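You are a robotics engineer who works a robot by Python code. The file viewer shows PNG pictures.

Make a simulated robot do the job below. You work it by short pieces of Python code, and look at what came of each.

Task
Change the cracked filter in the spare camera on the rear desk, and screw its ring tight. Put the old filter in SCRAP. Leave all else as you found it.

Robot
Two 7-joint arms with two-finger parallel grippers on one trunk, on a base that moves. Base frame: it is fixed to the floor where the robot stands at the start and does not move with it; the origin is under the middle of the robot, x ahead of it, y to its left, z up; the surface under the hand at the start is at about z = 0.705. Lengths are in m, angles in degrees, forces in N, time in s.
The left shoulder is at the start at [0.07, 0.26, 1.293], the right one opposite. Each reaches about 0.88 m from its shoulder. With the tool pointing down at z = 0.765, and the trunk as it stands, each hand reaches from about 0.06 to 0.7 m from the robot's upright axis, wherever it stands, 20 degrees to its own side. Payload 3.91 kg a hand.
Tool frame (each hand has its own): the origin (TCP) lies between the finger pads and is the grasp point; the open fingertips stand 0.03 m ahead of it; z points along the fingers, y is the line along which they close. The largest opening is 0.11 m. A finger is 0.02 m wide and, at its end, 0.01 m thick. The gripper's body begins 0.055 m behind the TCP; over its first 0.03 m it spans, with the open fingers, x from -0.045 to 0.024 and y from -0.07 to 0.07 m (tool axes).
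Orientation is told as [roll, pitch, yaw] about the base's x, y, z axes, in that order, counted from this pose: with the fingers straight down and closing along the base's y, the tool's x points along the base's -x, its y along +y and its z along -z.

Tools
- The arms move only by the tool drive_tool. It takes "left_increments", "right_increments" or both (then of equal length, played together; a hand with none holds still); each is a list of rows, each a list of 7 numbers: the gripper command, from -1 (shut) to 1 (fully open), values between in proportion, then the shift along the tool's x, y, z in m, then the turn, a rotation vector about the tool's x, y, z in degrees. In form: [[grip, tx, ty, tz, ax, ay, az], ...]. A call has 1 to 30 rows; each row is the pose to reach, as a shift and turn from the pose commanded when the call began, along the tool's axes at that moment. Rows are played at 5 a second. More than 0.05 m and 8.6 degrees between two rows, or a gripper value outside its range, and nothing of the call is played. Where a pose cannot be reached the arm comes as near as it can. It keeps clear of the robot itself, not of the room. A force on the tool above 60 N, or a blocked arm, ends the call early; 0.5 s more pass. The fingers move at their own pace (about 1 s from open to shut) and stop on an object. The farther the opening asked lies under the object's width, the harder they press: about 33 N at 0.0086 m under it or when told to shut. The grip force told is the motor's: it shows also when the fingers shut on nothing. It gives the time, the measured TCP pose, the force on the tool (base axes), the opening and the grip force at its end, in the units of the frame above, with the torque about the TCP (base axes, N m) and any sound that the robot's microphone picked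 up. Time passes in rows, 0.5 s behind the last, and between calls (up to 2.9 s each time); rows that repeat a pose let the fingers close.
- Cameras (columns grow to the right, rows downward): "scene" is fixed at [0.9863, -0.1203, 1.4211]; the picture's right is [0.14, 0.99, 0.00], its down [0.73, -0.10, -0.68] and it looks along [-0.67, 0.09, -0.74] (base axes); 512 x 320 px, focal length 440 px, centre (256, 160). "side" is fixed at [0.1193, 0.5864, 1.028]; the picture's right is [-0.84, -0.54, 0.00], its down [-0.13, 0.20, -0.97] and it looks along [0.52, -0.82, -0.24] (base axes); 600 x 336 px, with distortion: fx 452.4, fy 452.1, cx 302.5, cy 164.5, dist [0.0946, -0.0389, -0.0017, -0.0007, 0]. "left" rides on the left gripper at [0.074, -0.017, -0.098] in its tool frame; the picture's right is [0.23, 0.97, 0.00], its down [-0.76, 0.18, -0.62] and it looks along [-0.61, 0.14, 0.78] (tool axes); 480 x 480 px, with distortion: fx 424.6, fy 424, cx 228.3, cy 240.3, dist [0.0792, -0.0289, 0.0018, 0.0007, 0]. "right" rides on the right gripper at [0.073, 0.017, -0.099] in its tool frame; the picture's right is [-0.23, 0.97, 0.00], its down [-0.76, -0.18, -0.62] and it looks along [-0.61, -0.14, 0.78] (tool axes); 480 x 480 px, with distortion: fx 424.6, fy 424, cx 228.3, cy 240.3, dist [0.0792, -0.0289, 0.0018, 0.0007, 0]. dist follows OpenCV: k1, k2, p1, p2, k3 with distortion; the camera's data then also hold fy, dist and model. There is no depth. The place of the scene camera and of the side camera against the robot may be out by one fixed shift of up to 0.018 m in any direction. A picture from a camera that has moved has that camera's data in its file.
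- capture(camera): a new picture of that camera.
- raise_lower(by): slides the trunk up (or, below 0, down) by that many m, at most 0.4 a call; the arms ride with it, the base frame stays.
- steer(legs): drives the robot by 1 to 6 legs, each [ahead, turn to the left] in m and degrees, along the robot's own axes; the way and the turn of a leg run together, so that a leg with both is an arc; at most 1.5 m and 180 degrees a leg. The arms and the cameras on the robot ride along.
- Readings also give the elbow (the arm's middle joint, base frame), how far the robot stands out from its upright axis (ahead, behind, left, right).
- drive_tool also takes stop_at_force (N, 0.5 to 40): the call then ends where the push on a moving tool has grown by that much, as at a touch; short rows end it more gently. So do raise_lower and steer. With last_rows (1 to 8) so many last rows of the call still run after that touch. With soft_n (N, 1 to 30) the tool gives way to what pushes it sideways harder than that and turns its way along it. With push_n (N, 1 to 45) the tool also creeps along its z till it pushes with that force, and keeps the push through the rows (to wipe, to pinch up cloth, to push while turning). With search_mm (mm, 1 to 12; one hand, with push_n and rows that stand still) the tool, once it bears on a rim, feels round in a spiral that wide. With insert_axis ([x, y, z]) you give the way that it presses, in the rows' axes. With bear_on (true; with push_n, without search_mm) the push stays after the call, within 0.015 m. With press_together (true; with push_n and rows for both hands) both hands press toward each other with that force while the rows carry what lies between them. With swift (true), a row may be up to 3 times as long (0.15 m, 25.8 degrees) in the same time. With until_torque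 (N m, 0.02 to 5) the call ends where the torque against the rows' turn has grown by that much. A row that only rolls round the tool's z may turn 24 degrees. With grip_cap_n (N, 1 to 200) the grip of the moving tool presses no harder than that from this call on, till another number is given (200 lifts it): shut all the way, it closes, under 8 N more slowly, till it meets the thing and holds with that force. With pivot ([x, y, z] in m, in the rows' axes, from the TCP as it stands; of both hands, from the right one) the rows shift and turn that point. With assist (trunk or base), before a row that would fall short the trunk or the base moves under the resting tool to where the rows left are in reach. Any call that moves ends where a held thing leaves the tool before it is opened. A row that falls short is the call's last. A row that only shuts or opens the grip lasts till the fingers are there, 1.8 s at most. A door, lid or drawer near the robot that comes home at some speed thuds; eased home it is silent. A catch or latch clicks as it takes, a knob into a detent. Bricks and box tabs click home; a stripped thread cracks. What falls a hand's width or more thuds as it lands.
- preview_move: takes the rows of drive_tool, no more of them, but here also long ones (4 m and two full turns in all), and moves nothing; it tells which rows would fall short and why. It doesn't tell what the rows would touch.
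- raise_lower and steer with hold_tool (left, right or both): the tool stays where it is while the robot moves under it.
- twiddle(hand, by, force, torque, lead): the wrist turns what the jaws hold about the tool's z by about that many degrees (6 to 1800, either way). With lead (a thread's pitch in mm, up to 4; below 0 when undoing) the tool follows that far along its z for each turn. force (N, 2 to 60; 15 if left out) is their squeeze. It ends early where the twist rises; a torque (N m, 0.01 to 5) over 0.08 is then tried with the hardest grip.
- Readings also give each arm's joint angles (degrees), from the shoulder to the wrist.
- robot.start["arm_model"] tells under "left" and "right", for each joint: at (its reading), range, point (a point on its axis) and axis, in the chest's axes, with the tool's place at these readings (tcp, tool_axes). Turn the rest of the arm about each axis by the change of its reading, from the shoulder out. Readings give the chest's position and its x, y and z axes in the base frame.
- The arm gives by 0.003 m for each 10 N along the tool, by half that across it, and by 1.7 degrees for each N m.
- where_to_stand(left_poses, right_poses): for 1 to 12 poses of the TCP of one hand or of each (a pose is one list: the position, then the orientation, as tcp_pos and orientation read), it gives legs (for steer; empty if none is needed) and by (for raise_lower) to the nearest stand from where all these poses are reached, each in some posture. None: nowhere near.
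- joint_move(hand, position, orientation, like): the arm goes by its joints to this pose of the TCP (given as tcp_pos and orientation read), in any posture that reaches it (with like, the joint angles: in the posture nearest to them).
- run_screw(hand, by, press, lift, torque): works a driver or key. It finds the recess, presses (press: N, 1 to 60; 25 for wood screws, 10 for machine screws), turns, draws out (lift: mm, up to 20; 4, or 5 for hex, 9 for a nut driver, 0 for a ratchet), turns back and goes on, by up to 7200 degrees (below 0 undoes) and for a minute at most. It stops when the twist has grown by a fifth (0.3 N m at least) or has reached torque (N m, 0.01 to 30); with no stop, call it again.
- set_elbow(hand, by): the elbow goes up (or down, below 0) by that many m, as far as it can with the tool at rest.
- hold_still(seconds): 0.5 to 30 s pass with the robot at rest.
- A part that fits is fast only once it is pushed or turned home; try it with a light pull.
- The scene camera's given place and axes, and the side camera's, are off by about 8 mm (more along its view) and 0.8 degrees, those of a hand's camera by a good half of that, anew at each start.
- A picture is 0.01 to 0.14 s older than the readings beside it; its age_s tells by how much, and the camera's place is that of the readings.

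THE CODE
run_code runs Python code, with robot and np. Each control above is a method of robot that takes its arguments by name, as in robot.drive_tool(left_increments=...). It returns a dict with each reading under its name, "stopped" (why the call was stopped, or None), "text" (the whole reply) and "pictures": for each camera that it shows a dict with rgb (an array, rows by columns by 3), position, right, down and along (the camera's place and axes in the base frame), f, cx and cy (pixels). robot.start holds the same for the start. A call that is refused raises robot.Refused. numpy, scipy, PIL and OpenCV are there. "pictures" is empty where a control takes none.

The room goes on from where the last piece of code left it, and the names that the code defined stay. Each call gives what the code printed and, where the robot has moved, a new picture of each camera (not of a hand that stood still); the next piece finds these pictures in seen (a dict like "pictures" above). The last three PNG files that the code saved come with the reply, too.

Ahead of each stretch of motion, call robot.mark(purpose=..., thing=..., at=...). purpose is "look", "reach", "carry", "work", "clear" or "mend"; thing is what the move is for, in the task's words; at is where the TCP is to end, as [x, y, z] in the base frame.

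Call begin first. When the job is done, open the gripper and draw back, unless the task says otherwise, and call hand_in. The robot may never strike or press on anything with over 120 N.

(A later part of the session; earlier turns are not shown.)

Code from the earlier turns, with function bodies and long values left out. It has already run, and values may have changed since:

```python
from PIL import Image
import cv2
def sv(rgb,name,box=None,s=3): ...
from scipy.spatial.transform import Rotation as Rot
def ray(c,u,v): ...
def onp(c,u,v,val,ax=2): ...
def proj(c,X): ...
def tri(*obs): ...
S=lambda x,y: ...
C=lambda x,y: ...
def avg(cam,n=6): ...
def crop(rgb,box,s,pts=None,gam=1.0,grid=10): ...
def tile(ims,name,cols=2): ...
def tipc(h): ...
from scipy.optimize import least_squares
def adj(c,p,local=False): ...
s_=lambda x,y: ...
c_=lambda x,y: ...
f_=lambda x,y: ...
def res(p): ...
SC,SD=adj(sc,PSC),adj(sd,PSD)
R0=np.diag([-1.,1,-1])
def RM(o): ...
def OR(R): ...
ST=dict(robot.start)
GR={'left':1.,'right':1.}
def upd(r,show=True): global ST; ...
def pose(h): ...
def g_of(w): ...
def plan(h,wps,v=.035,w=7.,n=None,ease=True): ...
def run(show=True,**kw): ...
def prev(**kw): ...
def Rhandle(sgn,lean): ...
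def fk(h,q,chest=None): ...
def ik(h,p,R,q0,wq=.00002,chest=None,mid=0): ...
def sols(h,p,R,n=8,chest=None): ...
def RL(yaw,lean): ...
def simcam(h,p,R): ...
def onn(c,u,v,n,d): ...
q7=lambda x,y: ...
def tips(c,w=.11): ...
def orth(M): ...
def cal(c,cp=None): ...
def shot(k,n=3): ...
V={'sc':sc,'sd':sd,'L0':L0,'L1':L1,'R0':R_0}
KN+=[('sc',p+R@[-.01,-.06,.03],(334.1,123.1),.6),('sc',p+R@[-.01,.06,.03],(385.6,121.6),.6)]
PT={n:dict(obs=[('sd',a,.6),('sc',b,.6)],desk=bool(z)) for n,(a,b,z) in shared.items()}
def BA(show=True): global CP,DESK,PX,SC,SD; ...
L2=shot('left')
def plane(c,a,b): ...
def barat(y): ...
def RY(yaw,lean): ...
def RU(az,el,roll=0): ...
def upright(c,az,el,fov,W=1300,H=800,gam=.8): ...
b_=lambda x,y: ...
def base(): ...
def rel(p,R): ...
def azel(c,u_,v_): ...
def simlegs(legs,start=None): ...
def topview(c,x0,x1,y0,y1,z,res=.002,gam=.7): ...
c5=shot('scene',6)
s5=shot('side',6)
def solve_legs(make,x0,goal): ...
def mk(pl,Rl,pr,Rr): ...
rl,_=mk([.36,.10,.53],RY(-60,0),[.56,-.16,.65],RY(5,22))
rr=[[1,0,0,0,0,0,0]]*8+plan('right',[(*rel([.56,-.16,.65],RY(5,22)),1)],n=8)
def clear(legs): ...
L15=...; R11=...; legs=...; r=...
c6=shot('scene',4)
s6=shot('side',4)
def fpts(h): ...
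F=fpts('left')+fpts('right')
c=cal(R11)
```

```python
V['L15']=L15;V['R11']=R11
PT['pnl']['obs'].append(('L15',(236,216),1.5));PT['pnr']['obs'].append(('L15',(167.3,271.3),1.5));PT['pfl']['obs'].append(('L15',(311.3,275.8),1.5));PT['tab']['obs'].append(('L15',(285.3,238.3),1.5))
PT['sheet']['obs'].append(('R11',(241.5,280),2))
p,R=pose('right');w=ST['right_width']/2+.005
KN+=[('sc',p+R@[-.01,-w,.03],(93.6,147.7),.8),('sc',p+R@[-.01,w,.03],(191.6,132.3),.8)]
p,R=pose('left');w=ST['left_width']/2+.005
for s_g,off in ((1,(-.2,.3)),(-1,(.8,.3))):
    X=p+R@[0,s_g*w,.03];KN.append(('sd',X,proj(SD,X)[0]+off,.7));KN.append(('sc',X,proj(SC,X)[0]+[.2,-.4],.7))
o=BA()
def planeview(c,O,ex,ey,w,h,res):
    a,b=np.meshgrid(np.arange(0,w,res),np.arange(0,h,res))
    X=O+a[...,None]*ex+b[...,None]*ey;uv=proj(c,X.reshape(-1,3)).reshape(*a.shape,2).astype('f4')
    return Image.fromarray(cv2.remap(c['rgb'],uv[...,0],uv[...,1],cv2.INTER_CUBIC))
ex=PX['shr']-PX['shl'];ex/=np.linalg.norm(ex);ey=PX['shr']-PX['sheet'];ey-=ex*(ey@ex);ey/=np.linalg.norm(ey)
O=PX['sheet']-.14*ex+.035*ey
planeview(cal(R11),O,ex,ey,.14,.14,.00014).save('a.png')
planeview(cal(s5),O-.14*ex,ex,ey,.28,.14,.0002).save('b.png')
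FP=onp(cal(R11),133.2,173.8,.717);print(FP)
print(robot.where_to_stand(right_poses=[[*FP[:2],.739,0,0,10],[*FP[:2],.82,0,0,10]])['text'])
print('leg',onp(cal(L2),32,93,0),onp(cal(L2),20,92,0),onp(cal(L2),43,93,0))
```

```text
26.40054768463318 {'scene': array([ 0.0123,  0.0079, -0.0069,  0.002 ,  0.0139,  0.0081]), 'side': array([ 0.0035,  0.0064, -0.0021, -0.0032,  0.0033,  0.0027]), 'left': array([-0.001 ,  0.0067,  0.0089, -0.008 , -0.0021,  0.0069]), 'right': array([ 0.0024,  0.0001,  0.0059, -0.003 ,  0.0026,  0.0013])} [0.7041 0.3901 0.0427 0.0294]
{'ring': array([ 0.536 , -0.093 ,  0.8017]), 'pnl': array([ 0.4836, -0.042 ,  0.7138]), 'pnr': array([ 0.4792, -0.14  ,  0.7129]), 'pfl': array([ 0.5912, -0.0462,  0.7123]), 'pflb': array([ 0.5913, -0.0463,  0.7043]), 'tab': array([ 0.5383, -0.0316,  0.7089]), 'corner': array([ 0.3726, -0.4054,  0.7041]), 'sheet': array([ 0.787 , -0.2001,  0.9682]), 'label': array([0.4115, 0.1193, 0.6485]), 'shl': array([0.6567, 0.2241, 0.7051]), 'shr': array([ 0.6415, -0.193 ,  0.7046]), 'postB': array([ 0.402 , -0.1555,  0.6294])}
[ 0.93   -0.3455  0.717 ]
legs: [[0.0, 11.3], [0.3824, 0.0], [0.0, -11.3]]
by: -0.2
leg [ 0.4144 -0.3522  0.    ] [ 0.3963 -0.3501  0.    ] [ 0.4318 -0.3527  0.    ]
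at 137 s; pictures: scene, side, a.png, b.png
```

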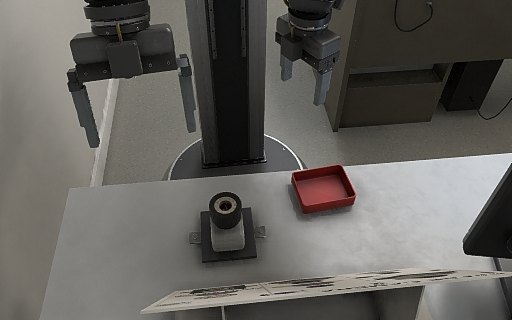

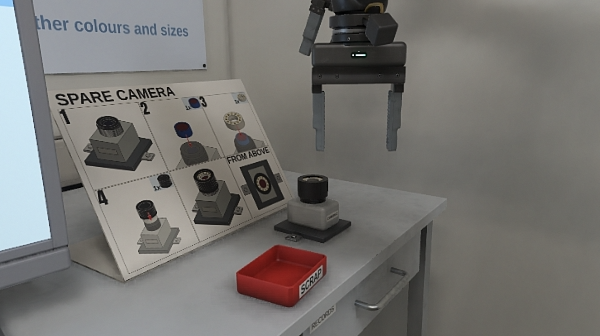

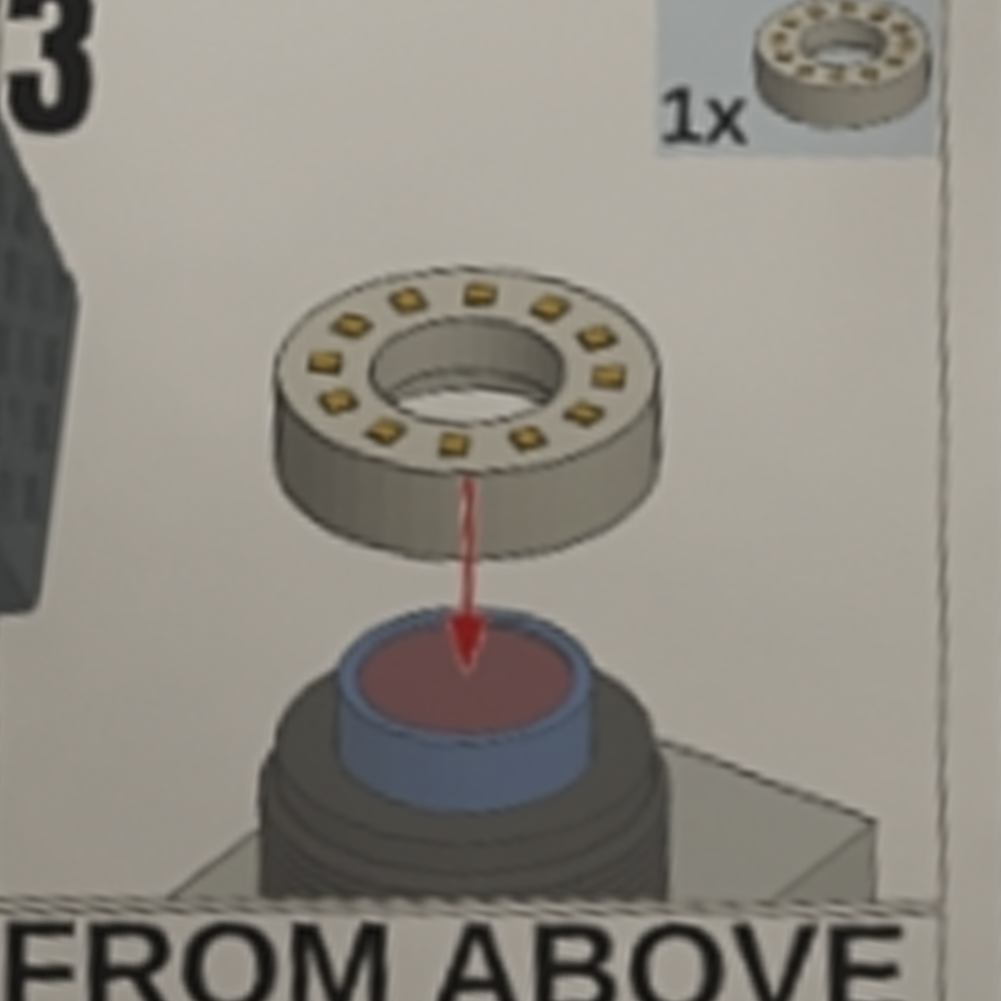

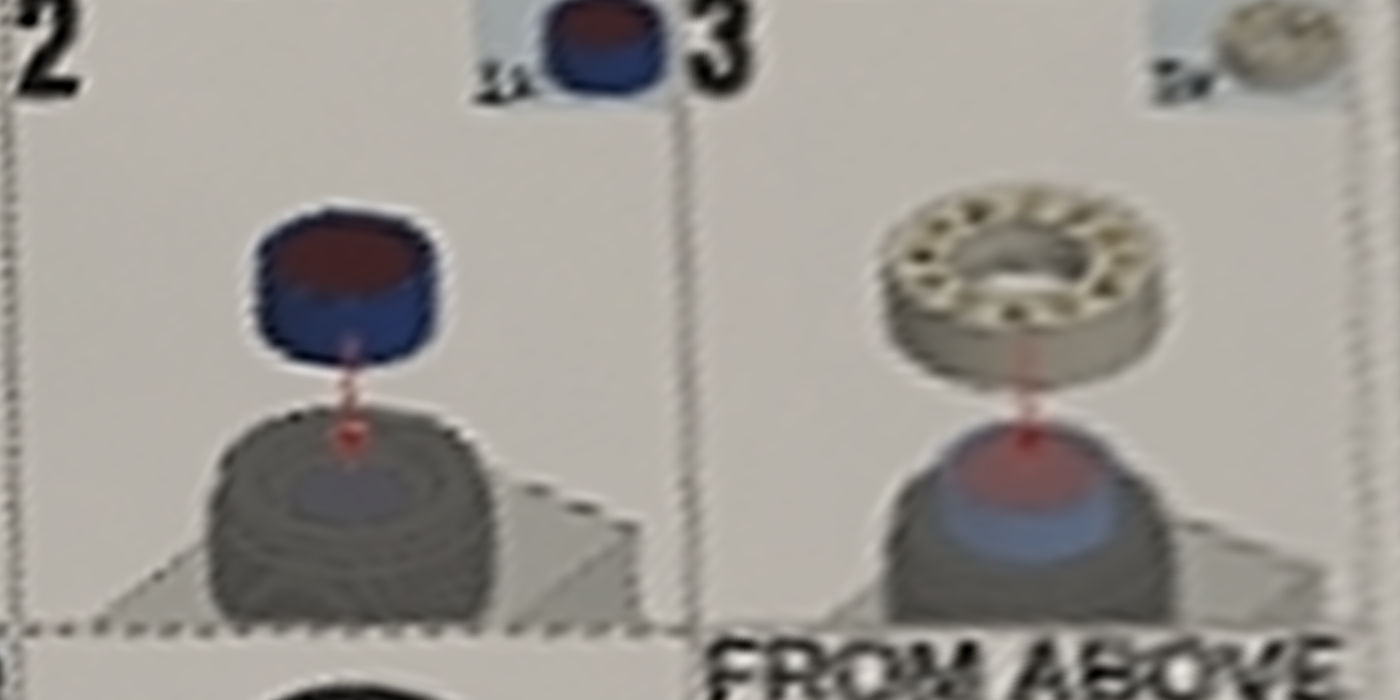

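```python
for z in (.2,.25,.28,.3):
    B49=Rot.from_euler('z',49.1,degrees=True).as_matrix()
    print(z,onp(SC,*f_(523,412),z)-[.0024,-.001,0],(onp(SC,203,172,z)-[-.0487,-.0252,0])@B49,(onp(SC,238,137,z)-[-.0487,-.0252,0])@B49)
rl=plan('left',[(*rel([.28,.10,.93],RY(-60,0)),None)],n=10)
rr=plan('right',[(*rel([.61,-.31,.86],RY(10,0)),g_of(.05))],n=10)
prev(left=rl,right=rr)
prev(right=plan('right',[(*rel([.61,-.31,.86],RY(10,0)),g_of(.05)),(*rel([.61,-.315,.735],RY(10,0)),None)]))
prev(right=plan('right',[(*rel([.61,-.31,.86],RY(10,0)),g_of(.05)),(*rel([.63,-.315,.735],RY(10,0)),None)]))
for h,(p,R) in (('left',rel([.28,.10,.93],RY(-60,0))),('right',rel([.61,-.31,.86],RY(10,0))),('right',rel([.61,-.315,.735],RY(10,0)))):
    q,e=ik(h,p,R,np.array(ST[h+'_joint angles']));print(q.round(0),round(e,4),fk(h,q)[2][3])
```

```text
0.2 [-0.1131 -0.1138  0.2   ] [-0.1033 -0.0537  0.2   ] [-0.0971  0.1673  0.2   ]
0.25 [-0.0674 -0.1137  0.25  ] [-0.0735 -0.0864  0.25  ] [-0.0676  0.1254  0.25  ]
0.28 [-0.04   -0.1136  0.28  ] [-0.0557 -0.106   0.28  ] [-0.0499  0.1003  0.28  ]
0.3 [-0.0217 -0.1136  0.3   ] [-0.0438 -0.1191  0.3   ] [-0.0381  0.0836  0.3   ]
every row is in reach
every row is in reach
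every row is in reach
[  90.    1. -120.  138.  -69.  -22.  163.] 0.0 [0.4626 0.2092 1.2805]
[  85.   24. -122.   63.  -57.   11.  123.] 0.0 [ 0.4285 -0.4203  1.246 ]
[  71.   12. -140.   38.  -38.   24.  126.] 0.0 [ 0.4215 -0.3513  1.1504]
at 137 s; pictures: scene, side
```

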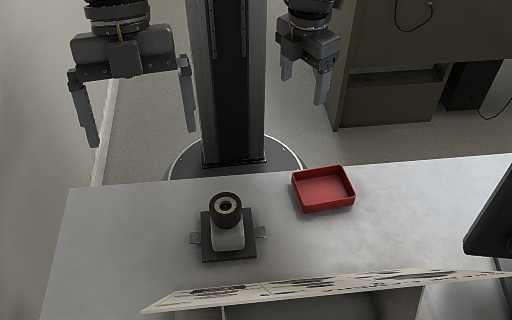

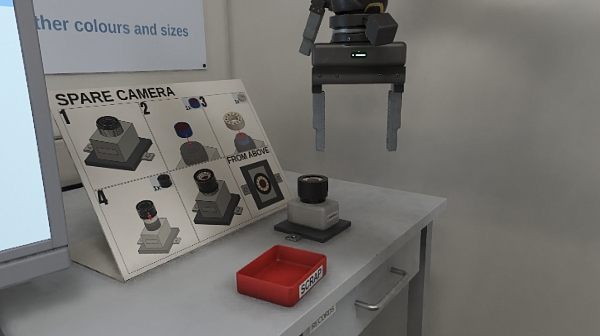

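```python
rl=plan('left',[(*rel([.30,.10,.93],RY(-60,0)),None)],n=10)
rr=plan('right',[(*rel([.60,-.31,.84],RY(10,0)),g_of(.05))],n=10)
robot.mark(purpose='reach',thing='new filter',at=[.93,-.3455,.738])
r=run(left=rl,right=rr,show=False);print(r['stopped'],r['stands out'],r['left_elbow'],r['right_elbow'],r['right_tcp_pos'],r['right_joint angles'])
if not r['stopped'] and r['stands out'][3]<.545 and r['left_elbow'][2]>1.23:
    r=upd(robot.steer(legs=[[.30,0]]))
    R12=shot('right',6);print(proj(cal(R12),FP))
    u_,v_=proj(cal(R12),FP)[0].astype(int)
    crop(R12['rgb'],(u_-50,v_-50,u_+50,v_+50),9,proj(cal(R12),FP),.7).save('a.png')
```

```text
None [0.657, 0.284, 0.344, 0.478] [0.4627, 0.2304, 1.2798] [0.4208, -0.427, 1.2242] [0.6079, -0.3395, 0.8416] [80.3, 25.3, -115.3, 61.7, -59.8, 5.8, 119.4]
time_s: 141.6
left_tcp_pos: [0.6062, 0.0669, 0.9313]
left_orientation: [0.0, 0.1, -60.7]
left_force: [-0.6, 0.8, 0.7]
left_wrist_torque: [-0.02, -0.02, -0.01]
left_width: 0.0795
left_finger_force: 0.0
left_joint angles: [90.3, 4.3, -117.9, 134.8, -69.3, -18.8, 157.4]
left_elbow: [0.7589, 0.2208, 1.2811]
right_tcp_pos: [0.8994, -0.3477, 0.8445]
right_orientation: [0.1, -0.1, 9.3]
right_force: [-0.3, 0.8, 0.1]
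right_wrist_torque: [0.03, -0.03, 0.01]
right_width: 0.0498
right_finger_force: 0.0
right_joint angles: [80.4, 25.3, -115.3, 61.9, -59.8, 5.6, 119.5]
right_elbow: [0.7142, -0.4342, 1.2219]
trunk travel left (down, up): [-0.805, 0.135]
robot x, y, heading: [0.3062, -0.0303, -1.1]
stands out: [0.655, 0.284, 0.344, 0.478]
chest position: [0.3028, -0.0301, 1.2958]
chest axes: [[0.9998, -0.0195, 0.0018], [0.0195, 0.9998, 0.0], [-0.0018, 0.0, 1.0]]
[[230.1056 134.0813]]
at 142 s; pictures: scene, right, left, side, a.png
```

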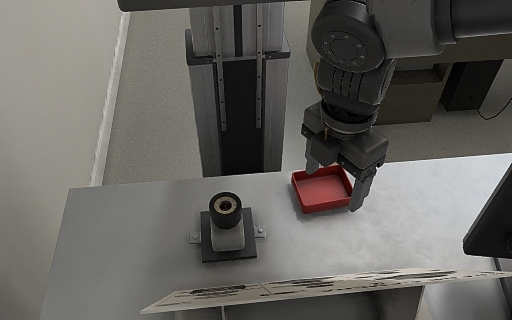

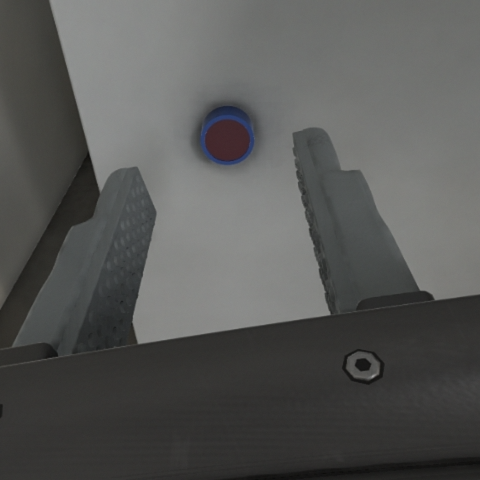

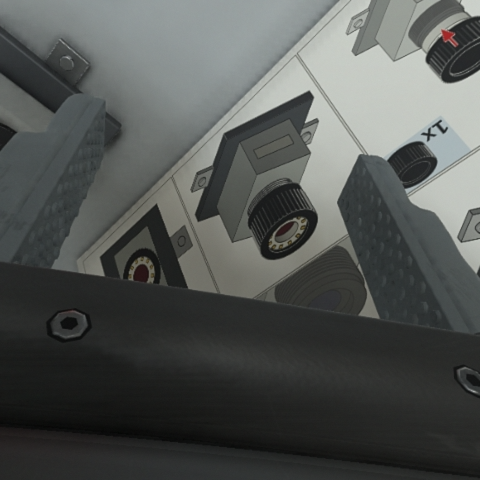

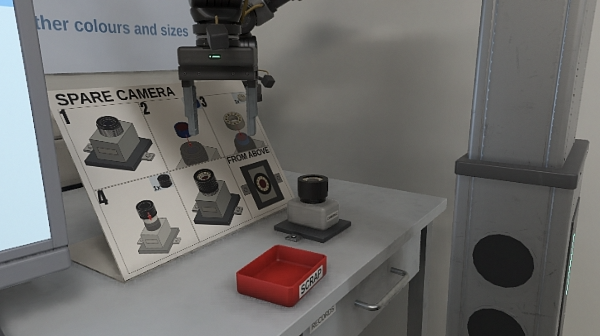

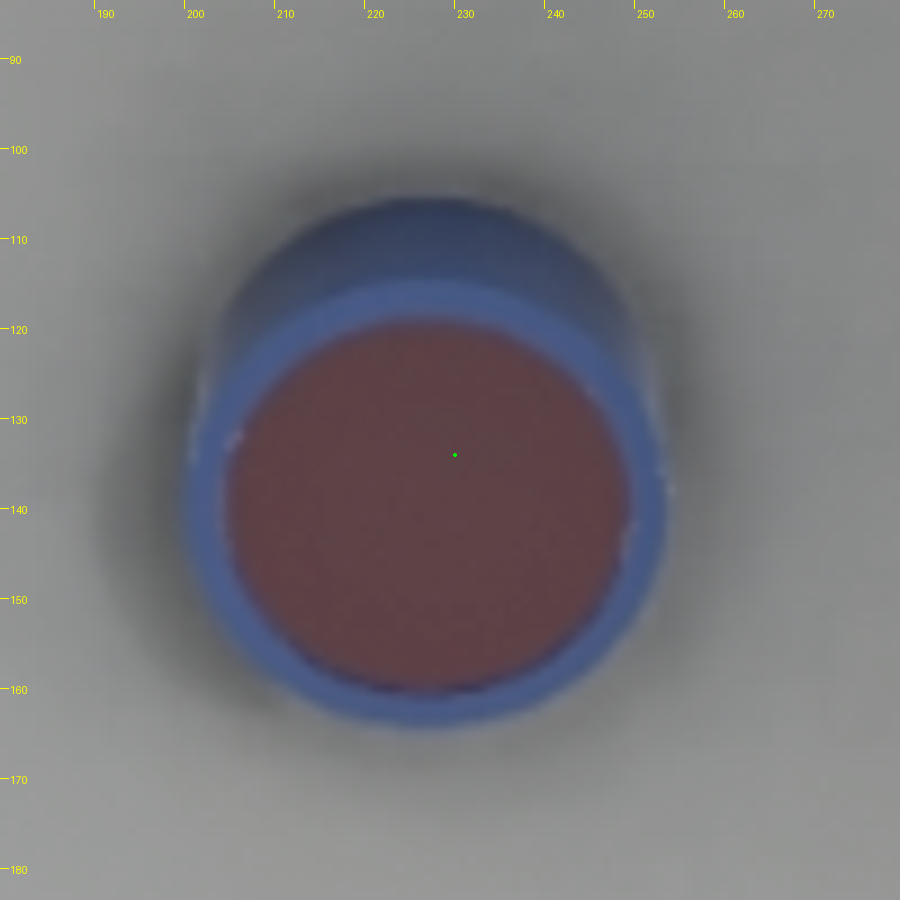

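```python
from scipy.ndimage import map_coordinates,gaussian_filter
def circ(C,r,th=None,R=np.eye(3)):
    th=np.linspace(0,2*np.pi,48,endpoint=False) if th is None else th
    return np.array(C)+r*(np.cos(th)[:,None]*R[:,0]+np.sin(th)[:,None]*R[:,1])
def edgepts(c,C,r,feat,th=None,span=4,R=np.eye(3)):
    """strongest falling edge of feat going outward"""
    uv=proj(c,circ(C,r,th,R));n=proj(c,circ(C,r*1.01,th,R))-uv;n/=np.linalg.norm(n,axis=1)[:,None]
    s=np.arange(-span,span+.01,.1);F=gaussian_filter(feat,.7)
    pr=map_coordinates(F,[uv[:,1,None]+n[:,1,None]*s,uv[:,0,None]+n[:,0,None]*s],order=3)
    g=-np.gradient(pr,axis=1);k=g.argmax(1)
    return uv+n*s[k][:,None],g.max(1)*10
def fitc(c,uv,z):
    X=np.array([onp(c,*p,z) for p in uv]);m=X.mean(0)
    o=least_squares(lambda p:np.hypot(X[:,0]-p[0],X[:,1]-p[1])-p[2],[m[0],m[1],.015],loss='soft_l1',f_scale=.0002)
    return np.array([*o.x[:2],z]),o.x[2],np.median(np.abs(o.fun))
def red(c): a=c['rgb'].astype(float);return a[...,0]-a[...,2]
c=cal(R12)
print(fitc(c,[(199.8,140),(253.7,139),(226.7,114.3),(226.7,164.4)],.716),tri((c,226.7,139.8),(cal(R11),133.2,173.9)))
C,rad,_=fitc(c,[(199.8,140),(253.7,139),(226.7,114.3),(226.7,164.4)],.716)
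uv,g=edgepts(c,C,rad*.84,red(c));print(fitc(c,uv,.7155))
d=C[:2]-c['position'][:2];d/=np.linalg.norm(d);n_=np.r_[d,0]
print('bottom z',onn(c,226.7,105.4,n_,C@n_-rad))
rows=plan('right',[([C[0],C[1],.765],RY(10,0),g_of(.044))],v=.02);prev(right=rows)
r=run(right=rows)
R13=shot('right',6);c=cal(R13);u_,v_=proj(c,C)[0].astype(int)
crop(R13['rgb'],(u_-100,v_-70,u_+100,v_+70),6,proj(c,circ(C,rad)),.7).save('a.png')
```

```text
(array([ 0.9341, -0.3476,  0.716 ]), np.float64(0.01514525105869901), np.float64(3.304029505767081e-05)) (array([ 0.9355, -0.3476,  0.7123]), [0.0002, 0.0002])
(array([ 0.9343, -0.3475,  0.7155]), np.float64(0.012650769048680703), np.float64(5.717411119363948e-05))
bottom z [ 0.9189 -0.3466  0.7035]
every row is in reach
time_s: 143.3
left_tcp_pos: [0.6057, 0.0649, 0.9305]
left_orientation: [0.0, 0.1, -60.7]
left_force: [0.7, 0.4, -0.2]
left_wrist_torque: [0.02, 0.01, 0.01]
left_width: 0.0795
left_finger_force: 0.1
left_joint angles: [90.2, 4.2, -117.9, 134.8, -69.3, -18.8, 157.4]
left_elbow: [0.7584, 0.2184, 1.283]
right_tcp_pos: [0.9353, -0.3476, 0.7614]
right_orientation: [0.3, 0.0, 10.2]
right_force: [-0.2, 0.2, -0.8]
right_wrist_torque: [-0.01, 0.01, 0.01]
right_width: 0.0429
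right_finger_force: 0.1
right_joint angles: [67.5, 6.0, -131.2, 17.3, -50.4, 30.0, 109.4]
right_elbow: [0.7094, -0.3102, 1.1325]
right joints allow a turn about the tool's z of: [60.0, -300.0]
trunk travel left (down, up): [-0.805, 0.135]
robot x, y, heading: [0.3061, -0.0303, -1.1]
stands out: [0.69, 0.284, 0.344, 0.364]
chest position: [0.3045, -0.0309, 1.2943]
chest axes: [[0.9998, -0.0199, -0.0001], [0.0199, 0.9998, 0.0], [0.0001, 0.0, 1.0]]
at 143 s; pictures: scene, right, side, a.png
```

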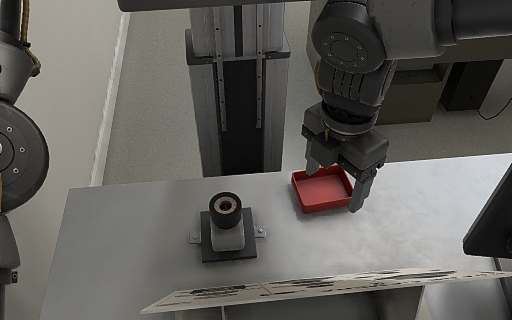

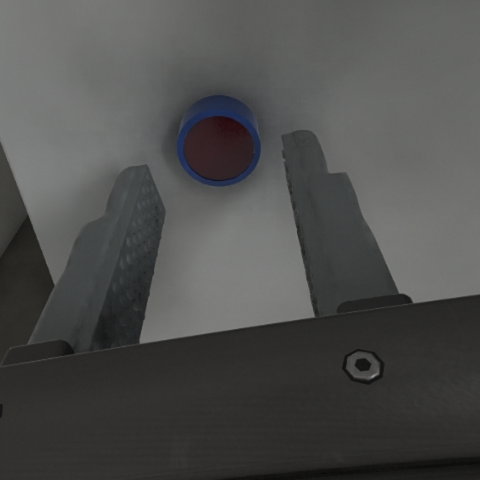

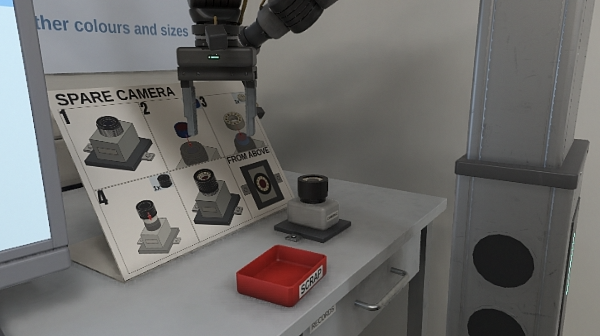

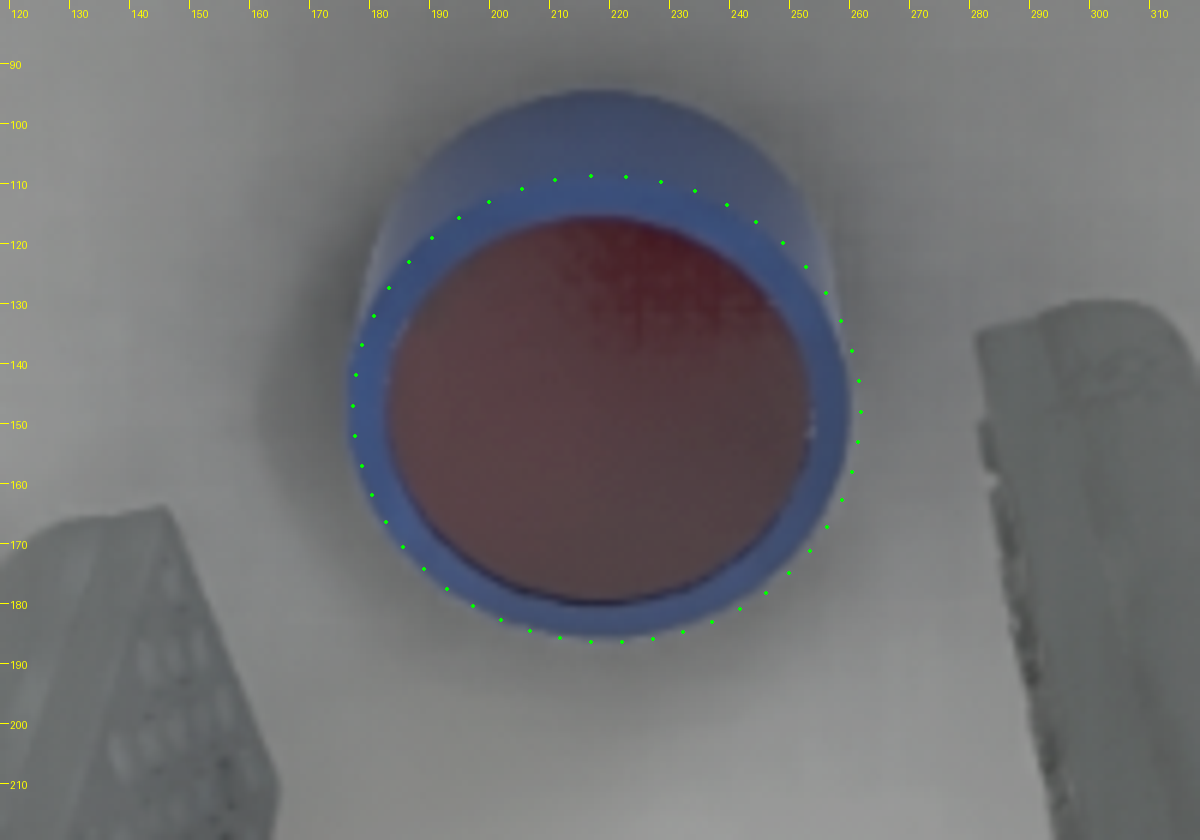

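```python
def blue(c): a=c['rgb'].astype(float);return -(a[...,0]+a[...,1])/2
th=np.radians(np.linspace(-80,80,30))
for cc in (cal(R12),cal(R13)):
    uv,g=edgepts(cc,C,rad,blue(cc),th,3);print(fitc(cc,uv,.716),cc['position'])
    uv,g=edgepts(cc,C,rad*.84,red(cc));print(fitc(cc,uv,.7155))
print('bottom',onn(c,218,94.3,n_,C@n_-rad))
for cc in (R11,R12,R13): print(cc['tcp'][1].T@(cc['position']-cc['tcp'][0]))
print(fk('right',ST['right_joint angles'])[0])
prev(right=plan('right',[([.9342,-.348,.7372],RY(10,0),None)],n=5))
```

```text
(array([ 0.9342, -0.3475,  0.716 ]), np.float64(0.015116564532971938), np.float64(4.602016553534923e-05)) [ 0.8284 -0.3408  0.9388]
(array([ 0.9343, -0.3475,  0.7155]), np.float64(0.012650769048680703), np.float64(5.717411119363948e-05))
(array([ 0.9338, -0.3481,  0.716 ]), np.float64(0.01504204686728633), np.float64(3.406138240677394e-05)) [ 0.8644 -0.3421  0.8559]
(array([ 0.934 , -0.3481,  0.7155]), np.float64(0.012661783291636157), np.float64(3.39998362522782e-05))
bottom [ 0.9189 -0.3474  0.7024]
[ 0.0714  0.0164 -0.0994]
[ 0.073   0.0179 -0.0968]
[ 0.072   0.0188 -0.0987]
[ 0.9346 -0.3469  0.7604]
every row is in reach
at 143 s; pictures: scene, side
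```

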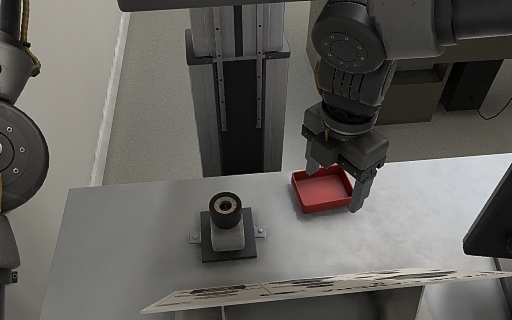

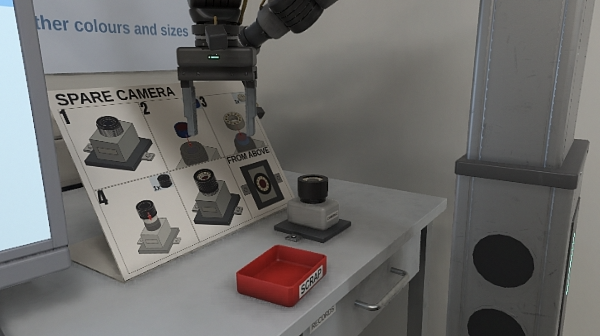

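```python
def toolcam(c):
    c=dict(c);c['tcp']=(np.zeros(3),R0.copy());return cal(c)   # hand frame: x ahead, y left, z up
def fit_filter(c,C0,rg=.01262,span=6):
    C=np.array(C0,float)
    for sp in (span,3,2):
        uv,g=edgepts(c,C,rg,red(c),span=sp);ok=g>.4*np.median(g)
        X,rr_,e=fitc(c,uv[ok],C[2]);C=c['position']+(X-c['position'])*rg/rr_
    return C,e
robot.mark(purpose='reach',thing='new filter',at=[.934,-.348,.7378])
r=run(right=plan('right',[([.934,-.348,.7378],RY(10,0),None)],n=5),stop_at_force=6)
R14=shot('right',4);t=toolcam(R14);Ch,e=fit_filter(t,[0,0,-.022],span=10);print(Ch,e)
crop(R14['rgb'],(120,110,320,260),6,proj(t,circ(Ch,.01262)),.7).save('a.png')
```

```text
time_s: 145.0
left_tcp_pos: [0.6058, 0.0648, 0.9307]
left_orientation: [-0.1, 0.1, -60.7]
left_force: [0.1, 0.3, -0.8]
left_wrist_torque: [-0.02, 0.04, -0.01]
left_width: 0.0795
left_finger_force: 0.1
left_joint angles: [90.3, 4.3, -117.9, 134.9, -69.3, -18.8, 157.4]
left_elbow: [0.7584, 0.2184, 1.283]
right_tcp_pos: [0.9346, -0.3492, 0.7396]
right_orientation: [-0.3, 0.1, 9.7]
right_force: [1.2, -0.1, 0.6]
right_wrist_torque: [-0.01, 0.0, -0.01]
right_width: 0.0429
right_finger_force: 0.2
right_joint angles: [65.4, 4.4, -145.9, 16.4, -38.4, 38.3, 123.5]
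right_elbow: [0.7026, -0.3109, 1.1146]
right joints allow a turn about the tool's z of: [50.0, -290.0]
trunk travel left (down, up): [-0.805, 0.135]
robot x, y, heading: [0.3061, -0.0303, -1.1]
stands out: [0.69, 0.284, 0.344, 0.365]
chest position: [0.3046, -0.031, 1.2939]
chest axes: [[0.9998, -0.0199, -0.0002], [0.0199, 0.9998, 0.0], [0.0002, 0.0, 1.0]]
[-0.0001  0.0013 -0.0236] 8.340004323774495e-05
at 145 s; pictures: scene, right, side, a.png
```

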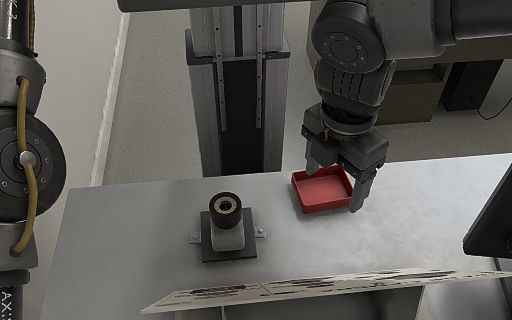

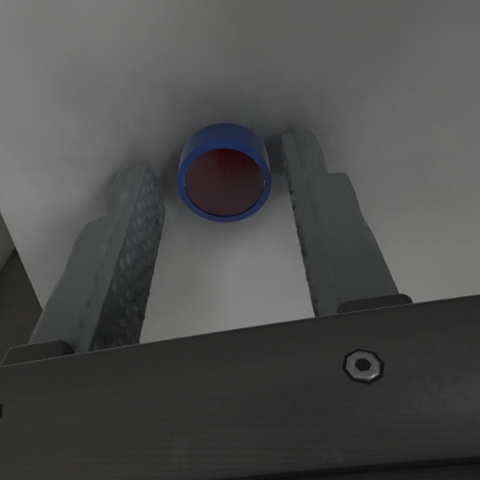

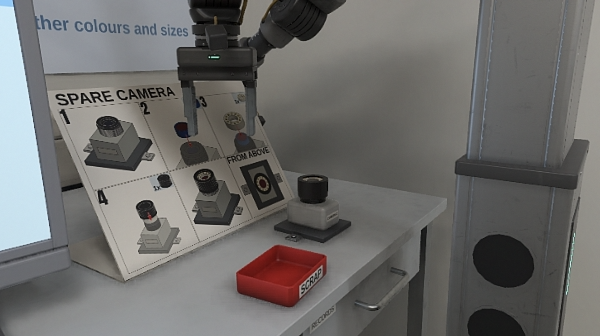

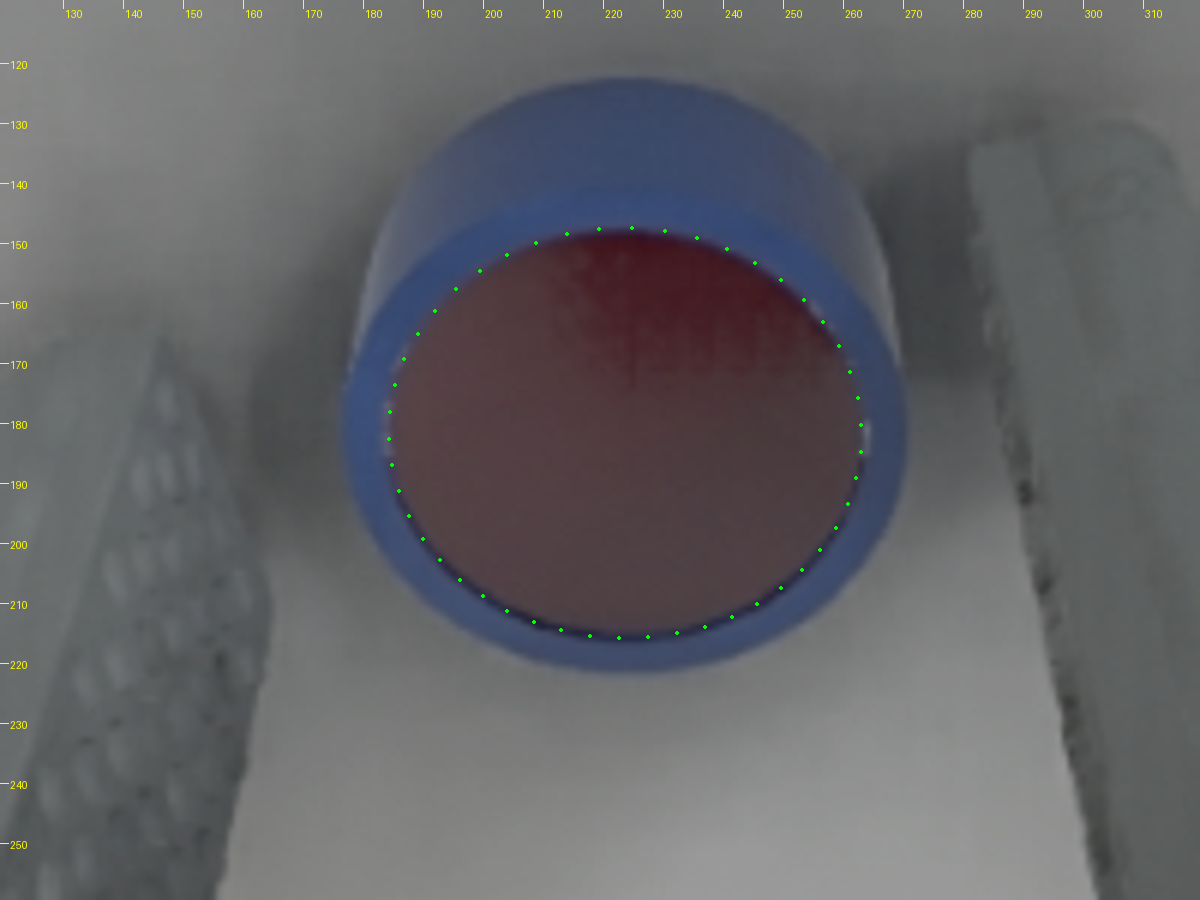

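```python
r=run(right=[[GR['right'],0,.001,.002,0,0,0],[-1,0,.001,.002,0,0,0]],grip_cap_n=15,show=False);print(r['stopped'],r['right_tcp_pos'],r['right_width'],r['right_finger_force'],r['right_force'])
R15=shot('right',3);print(fit_filter(toolcam(R15),[0,0,-.022]))
if .026<r['right_width']<.032:
    robot.mark(purpose='carry',thing='new filter',at=[.90,-.335,.86])
    r=run(right=plan('right',[([.93,-.347,.78],None,None),([.90,-.335,.86],None,None)],v=.025))
    R16=shot('right',4);t=toolcam(R16);Ch,e=fit_filter(t,[0,0,-.022]);print(Ch,e)
    crop(R16['rgb'],(120,110,320,260),6,proj(t,circ(Ch,.01262)),.7).save('a.png')
```

```text
None [0.9343, -0.3476, 0.7376] 0.0292 13.1 [0.0, -0.1, 0.8]
(array([ 0.0002, -0.0005, -0.0214]), np.float64(6.373867179660167e-05))
time_s: 148.4
left_tcp_pos: [0.6056, 0.0648, 0.9306]
left_orientation: [-0.1, 0.2, -60.7]
left_force: [0.2, 0.5, 0.1]
left_wrist_torque: [0.03, 0.03, -0.03]
left_width: 0.0795
left_finger_force: 0.1
left_joint angles: [90.3, 4.3, -117.9, 134.9, -69.3, -18.8, 157.4]
left_elbow: [0.761, 0.2209, 1.283]
right_tcp_pos: [0.8976, -0.3354, 0.8594]
right_orientation: [-0.3, 0.1, 9.6]
right_force: [0.5, -0.5, 0.2]
right_wrist_torque: [0.01, -0.02, -0.04]
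right_width: 0.0292
right_finger_force: 13.6
right_joint angles: [83.5, 24.8, -117.9, 66.3, -59.8, 6.1, 123.9]
right_elbow: [0.7188, -0.4317, 1.2402]
right joints allow a turn about the tool's z of: [60.0, -310.0]
trunk travel left (down, up): [-0.805, 0.135]
robot x, y, heading: [0.3061, -0.0303, -1.1]
stands out: [0.654, 0.284, 0.344, 0.477]
chest position: [0.3044, -0.0312, 1.2938]
chest axes: [[0.9998, -0.0199, 0.0], [0.0199, 0.9998, 0.0002], [0.0, -0.0002, 1.0]]
[ 0.0003 -0.0006 -0.0217] 6.69960756723223e-05
at 148 s; pictures: scene, right, side, a.png
```

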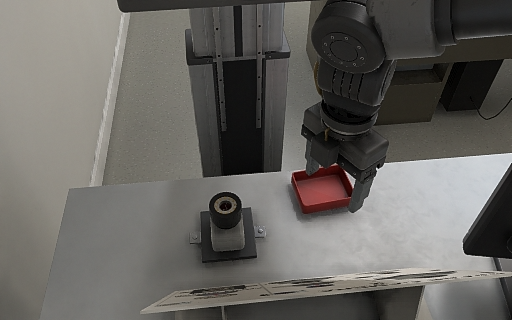

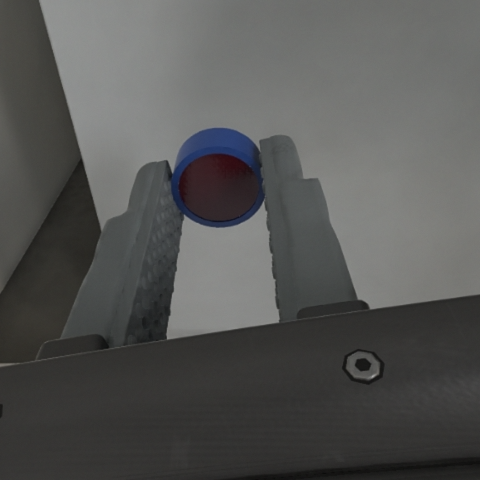

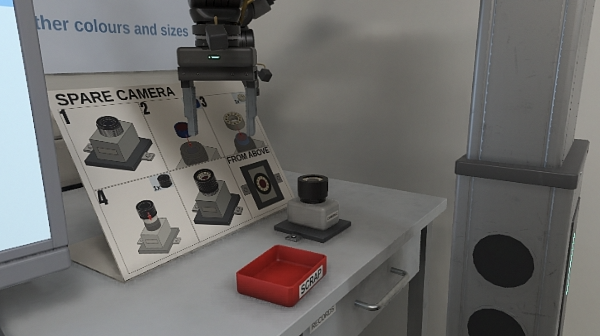

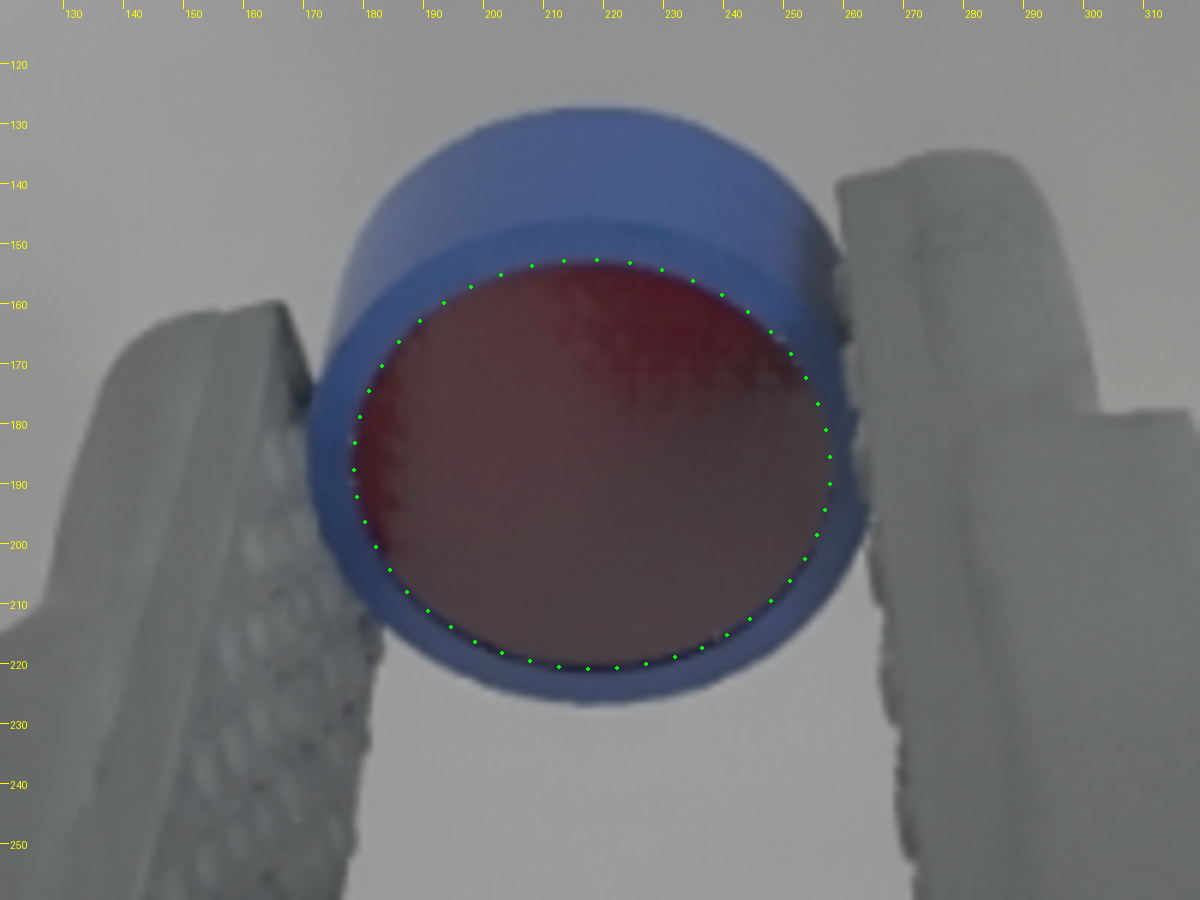

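```python
legs=[[-.22,-4]];clear(legs)
robot.mark(purpose='carry',thing='new filter',at=[.66,-.365,.86])
r=upd(robot.steer(legs=legs),False);print(r['stopped'],r['robot x, y, heading'],r['right_tcp_pos'],r['right_width'])
AX=np.array([.536,-.093])
rows=plan('left',[([.52,-.07,.885],RY(-80,0),None),([*AX,.855],RY(-90,0),None)],v=.03);prev(left=rows)
robot.mark(purpose='reach',thing="spare camera's ring",at=[*AX,.808])
r=run(left=rows)
L16=shot('left',6);c=cal(L16);u_,v_=proj(c,PX['ring'])[0].astype(int)
crop(L16['rgb'],(u_-130,0,u_+130,240),4.5,proj(c,circ(PX['ring'],.028)),.5).save('a.png')
```

```text
end [ 0.0865 -0.0184 -5.1   ] wall 0.107 op desk 0.421
stopped in leg 1: the held thing left the tool; the commanded pose is now the measured one [0.2551, -0.0293, -2.4] [0.8134, -0.3626, 0.8985] 0.0003
every row is in reach
time_s: 153.0
left_tcp_pos: [0.5531, -0.0905, 0.85]
left_orientation: [-1.8, -0.8, -96.0]
left_force: [-0.2, 0.3, -0.3]
left_wrist_torque: [-0.01, -0.01, -0.02]
left_width: 0.0795
left_finger_force: 0.0
left_joint angles: [77.5, -14.7, -117.5, 102.8, -67.3, -15.7, 112.8]
left_elbow: [0.6791, 0.0903, 1.2016]
right_tcp_pos: [0.8732, -0.3914, 0.8827]
right_orientation: [-2.4, -5.0, -1.2]
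right_force: [-0.2, -1.1, -0.5]
right_wrist_torque: [-0.01, 0.05, 0.02]
right_width: 0.0003
right_finger_force: 19.6
right_joint angles: [84.6, 29.3, -115.0, 64.5, -60.3, 2.4, 127.6]
right_elbow: [0.6573, -0.4651, 1.2497]
left joints allow a turn about the tool's z of: [290.0, -60.0]
trunk travel left (down, up): [-0.805, 0.135]
robot x, y, heading: [0.258, -0.0287, -1.7]
stands out: [0.669, 0.284, 0.329, 0.502]
chest position: [0.2598, -0.0299, 1.2947]
chest axes: [[0.9994, -0.0346, 0.0], [0.0346, 0.9994, 0.0001], [0.0, -0.0001, 1.0]]
at 153 s; pictures: scene, right, left, side, a.png
```

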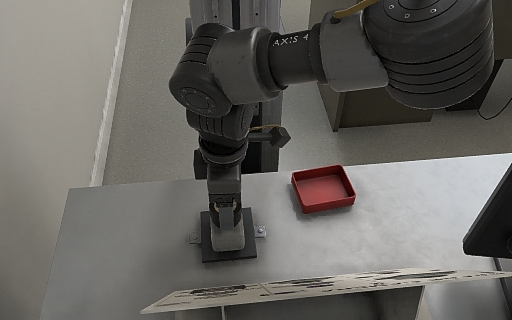

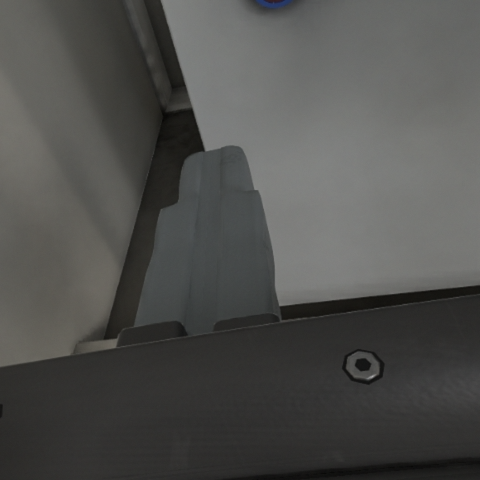

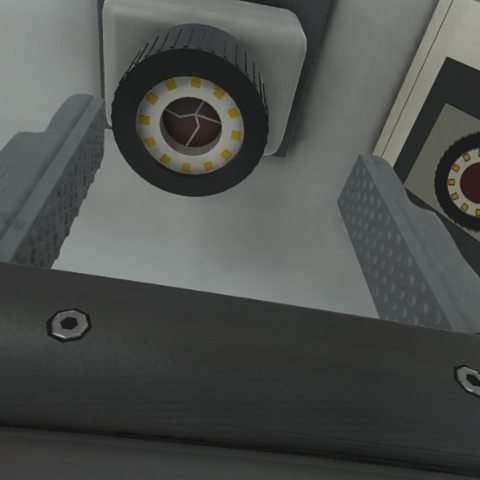

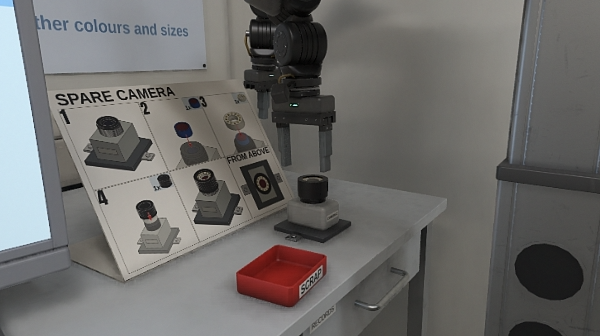

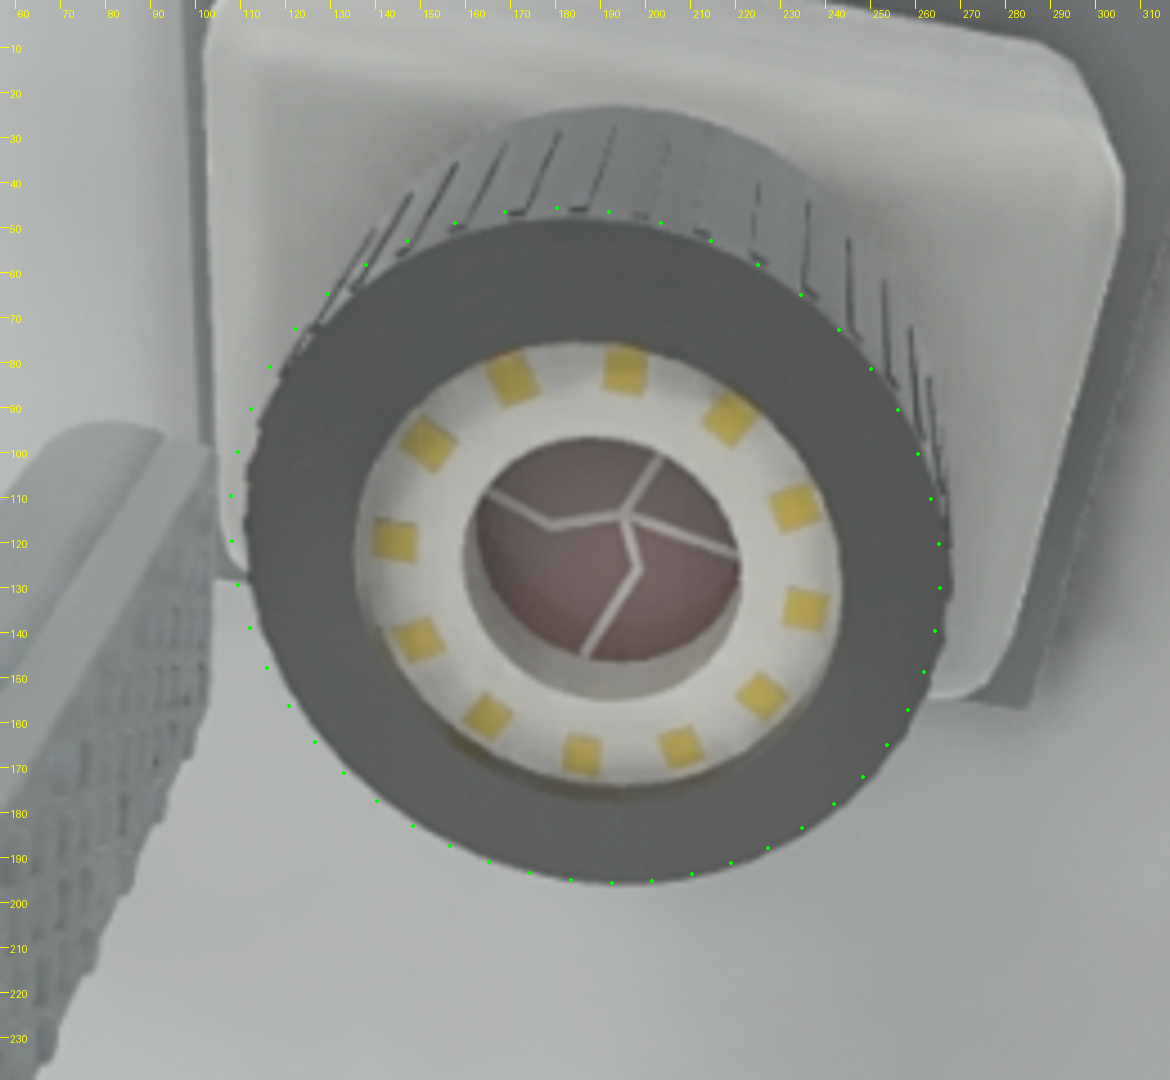

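```python
print({k:v for k,v in ST.items() if k not in robot.start})
c7=shot('scene',4);s7=shot('side',4);R17=shot('right',5)
def blend(a,b): 
    g=lambda x:(255*(x['rgb'].mean(2)/255)**.7).astype(np.uint8)
    return np.stack([g(a),g(b),g(b)],-1)
tile([crop(blend(c5,c7),(0,0,512,320),2.3,grid=0),crop(blend(s5,s7),(0,0,600,336),2,grid=0)],'a.png',1)
c=cal(R17);print(onp(c,274,-14,.716))
crop(R17['rgb'],(0,0,480,360),2.5,None,.55,20).save('b.png')
for h in ('left','right'): print(fk(h,ST[h+'_joint angles']))
```

```text
{"left joints allow a turn about the tool's z of": [290.0, -60.0], 'left_mean force': [1.65, -0.49, 0.73], 'right_mean force': [0.16, 0.15, 0.17], 'heard': 'thud', 'stopped in row 8 (left hand)': "the force on the tool changed by as much as was asked; the commanded pose now lies on the row's line, as far along as the tool got", "right joints allow a turn about the tool's z of": [60.0, -310.0], 'cut short': 'leg 2', 'stopped in row 4 (left hand)': "the force on the tool changed by as much as was asked; the commanded pose now lies on the row's line, as far along as the tool got", 'stopped in leg 1': 'the held thing left the tool; the commanded pose is now the measured one'}
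[ 0.8609 -0.3643  0.716 ]
(array([ 0.5533, -0.0909,  0.8498]), array([[ 0.1042,  0.994 , -0.0324],
       [ 0.9945, -0.1046, -0.0107],
       [-0.014 , -0.0311, -0.9994]]), array([[ 0.336 ,  0.1556,  1.2948],
       [ 0.3385,  0.2278,  1.2948],
       [ 0.4447,  0.1954,  1.271 ],
       [ 0.6815,  0.0933,  1.2031],
       [ 0.5803, -0.0981,  1.1137],
       [ 0.5594, -0.0887,  1.0397],
       [ 0.5577, -0.0894,  0.9847]]))
(array([ 0.8734, -0.3923,  0.8824]), array([[-0.996 ,  0.0256,  0.0852],
       [ 0.0222,  0.9989, -0.0413],
       [-0.0862, -0.0393, -0.9955]]), array([[ 0.323 , -0.2198,  1.2948],
       [ 0.3205, -0.2922,  1.2948],
       [ 0.4171, -0.3511,  1.2855],
       [ 0.6558, -0.4644,  1.2495],
       [ 0.8487, -0.3787,  1.1483],
       [ 0.8571, -0.3845,  1.0715],
       [ 0.8619, -0.3867,  1.0168]]))
at 153 s; pictures: a.png, b.png
```

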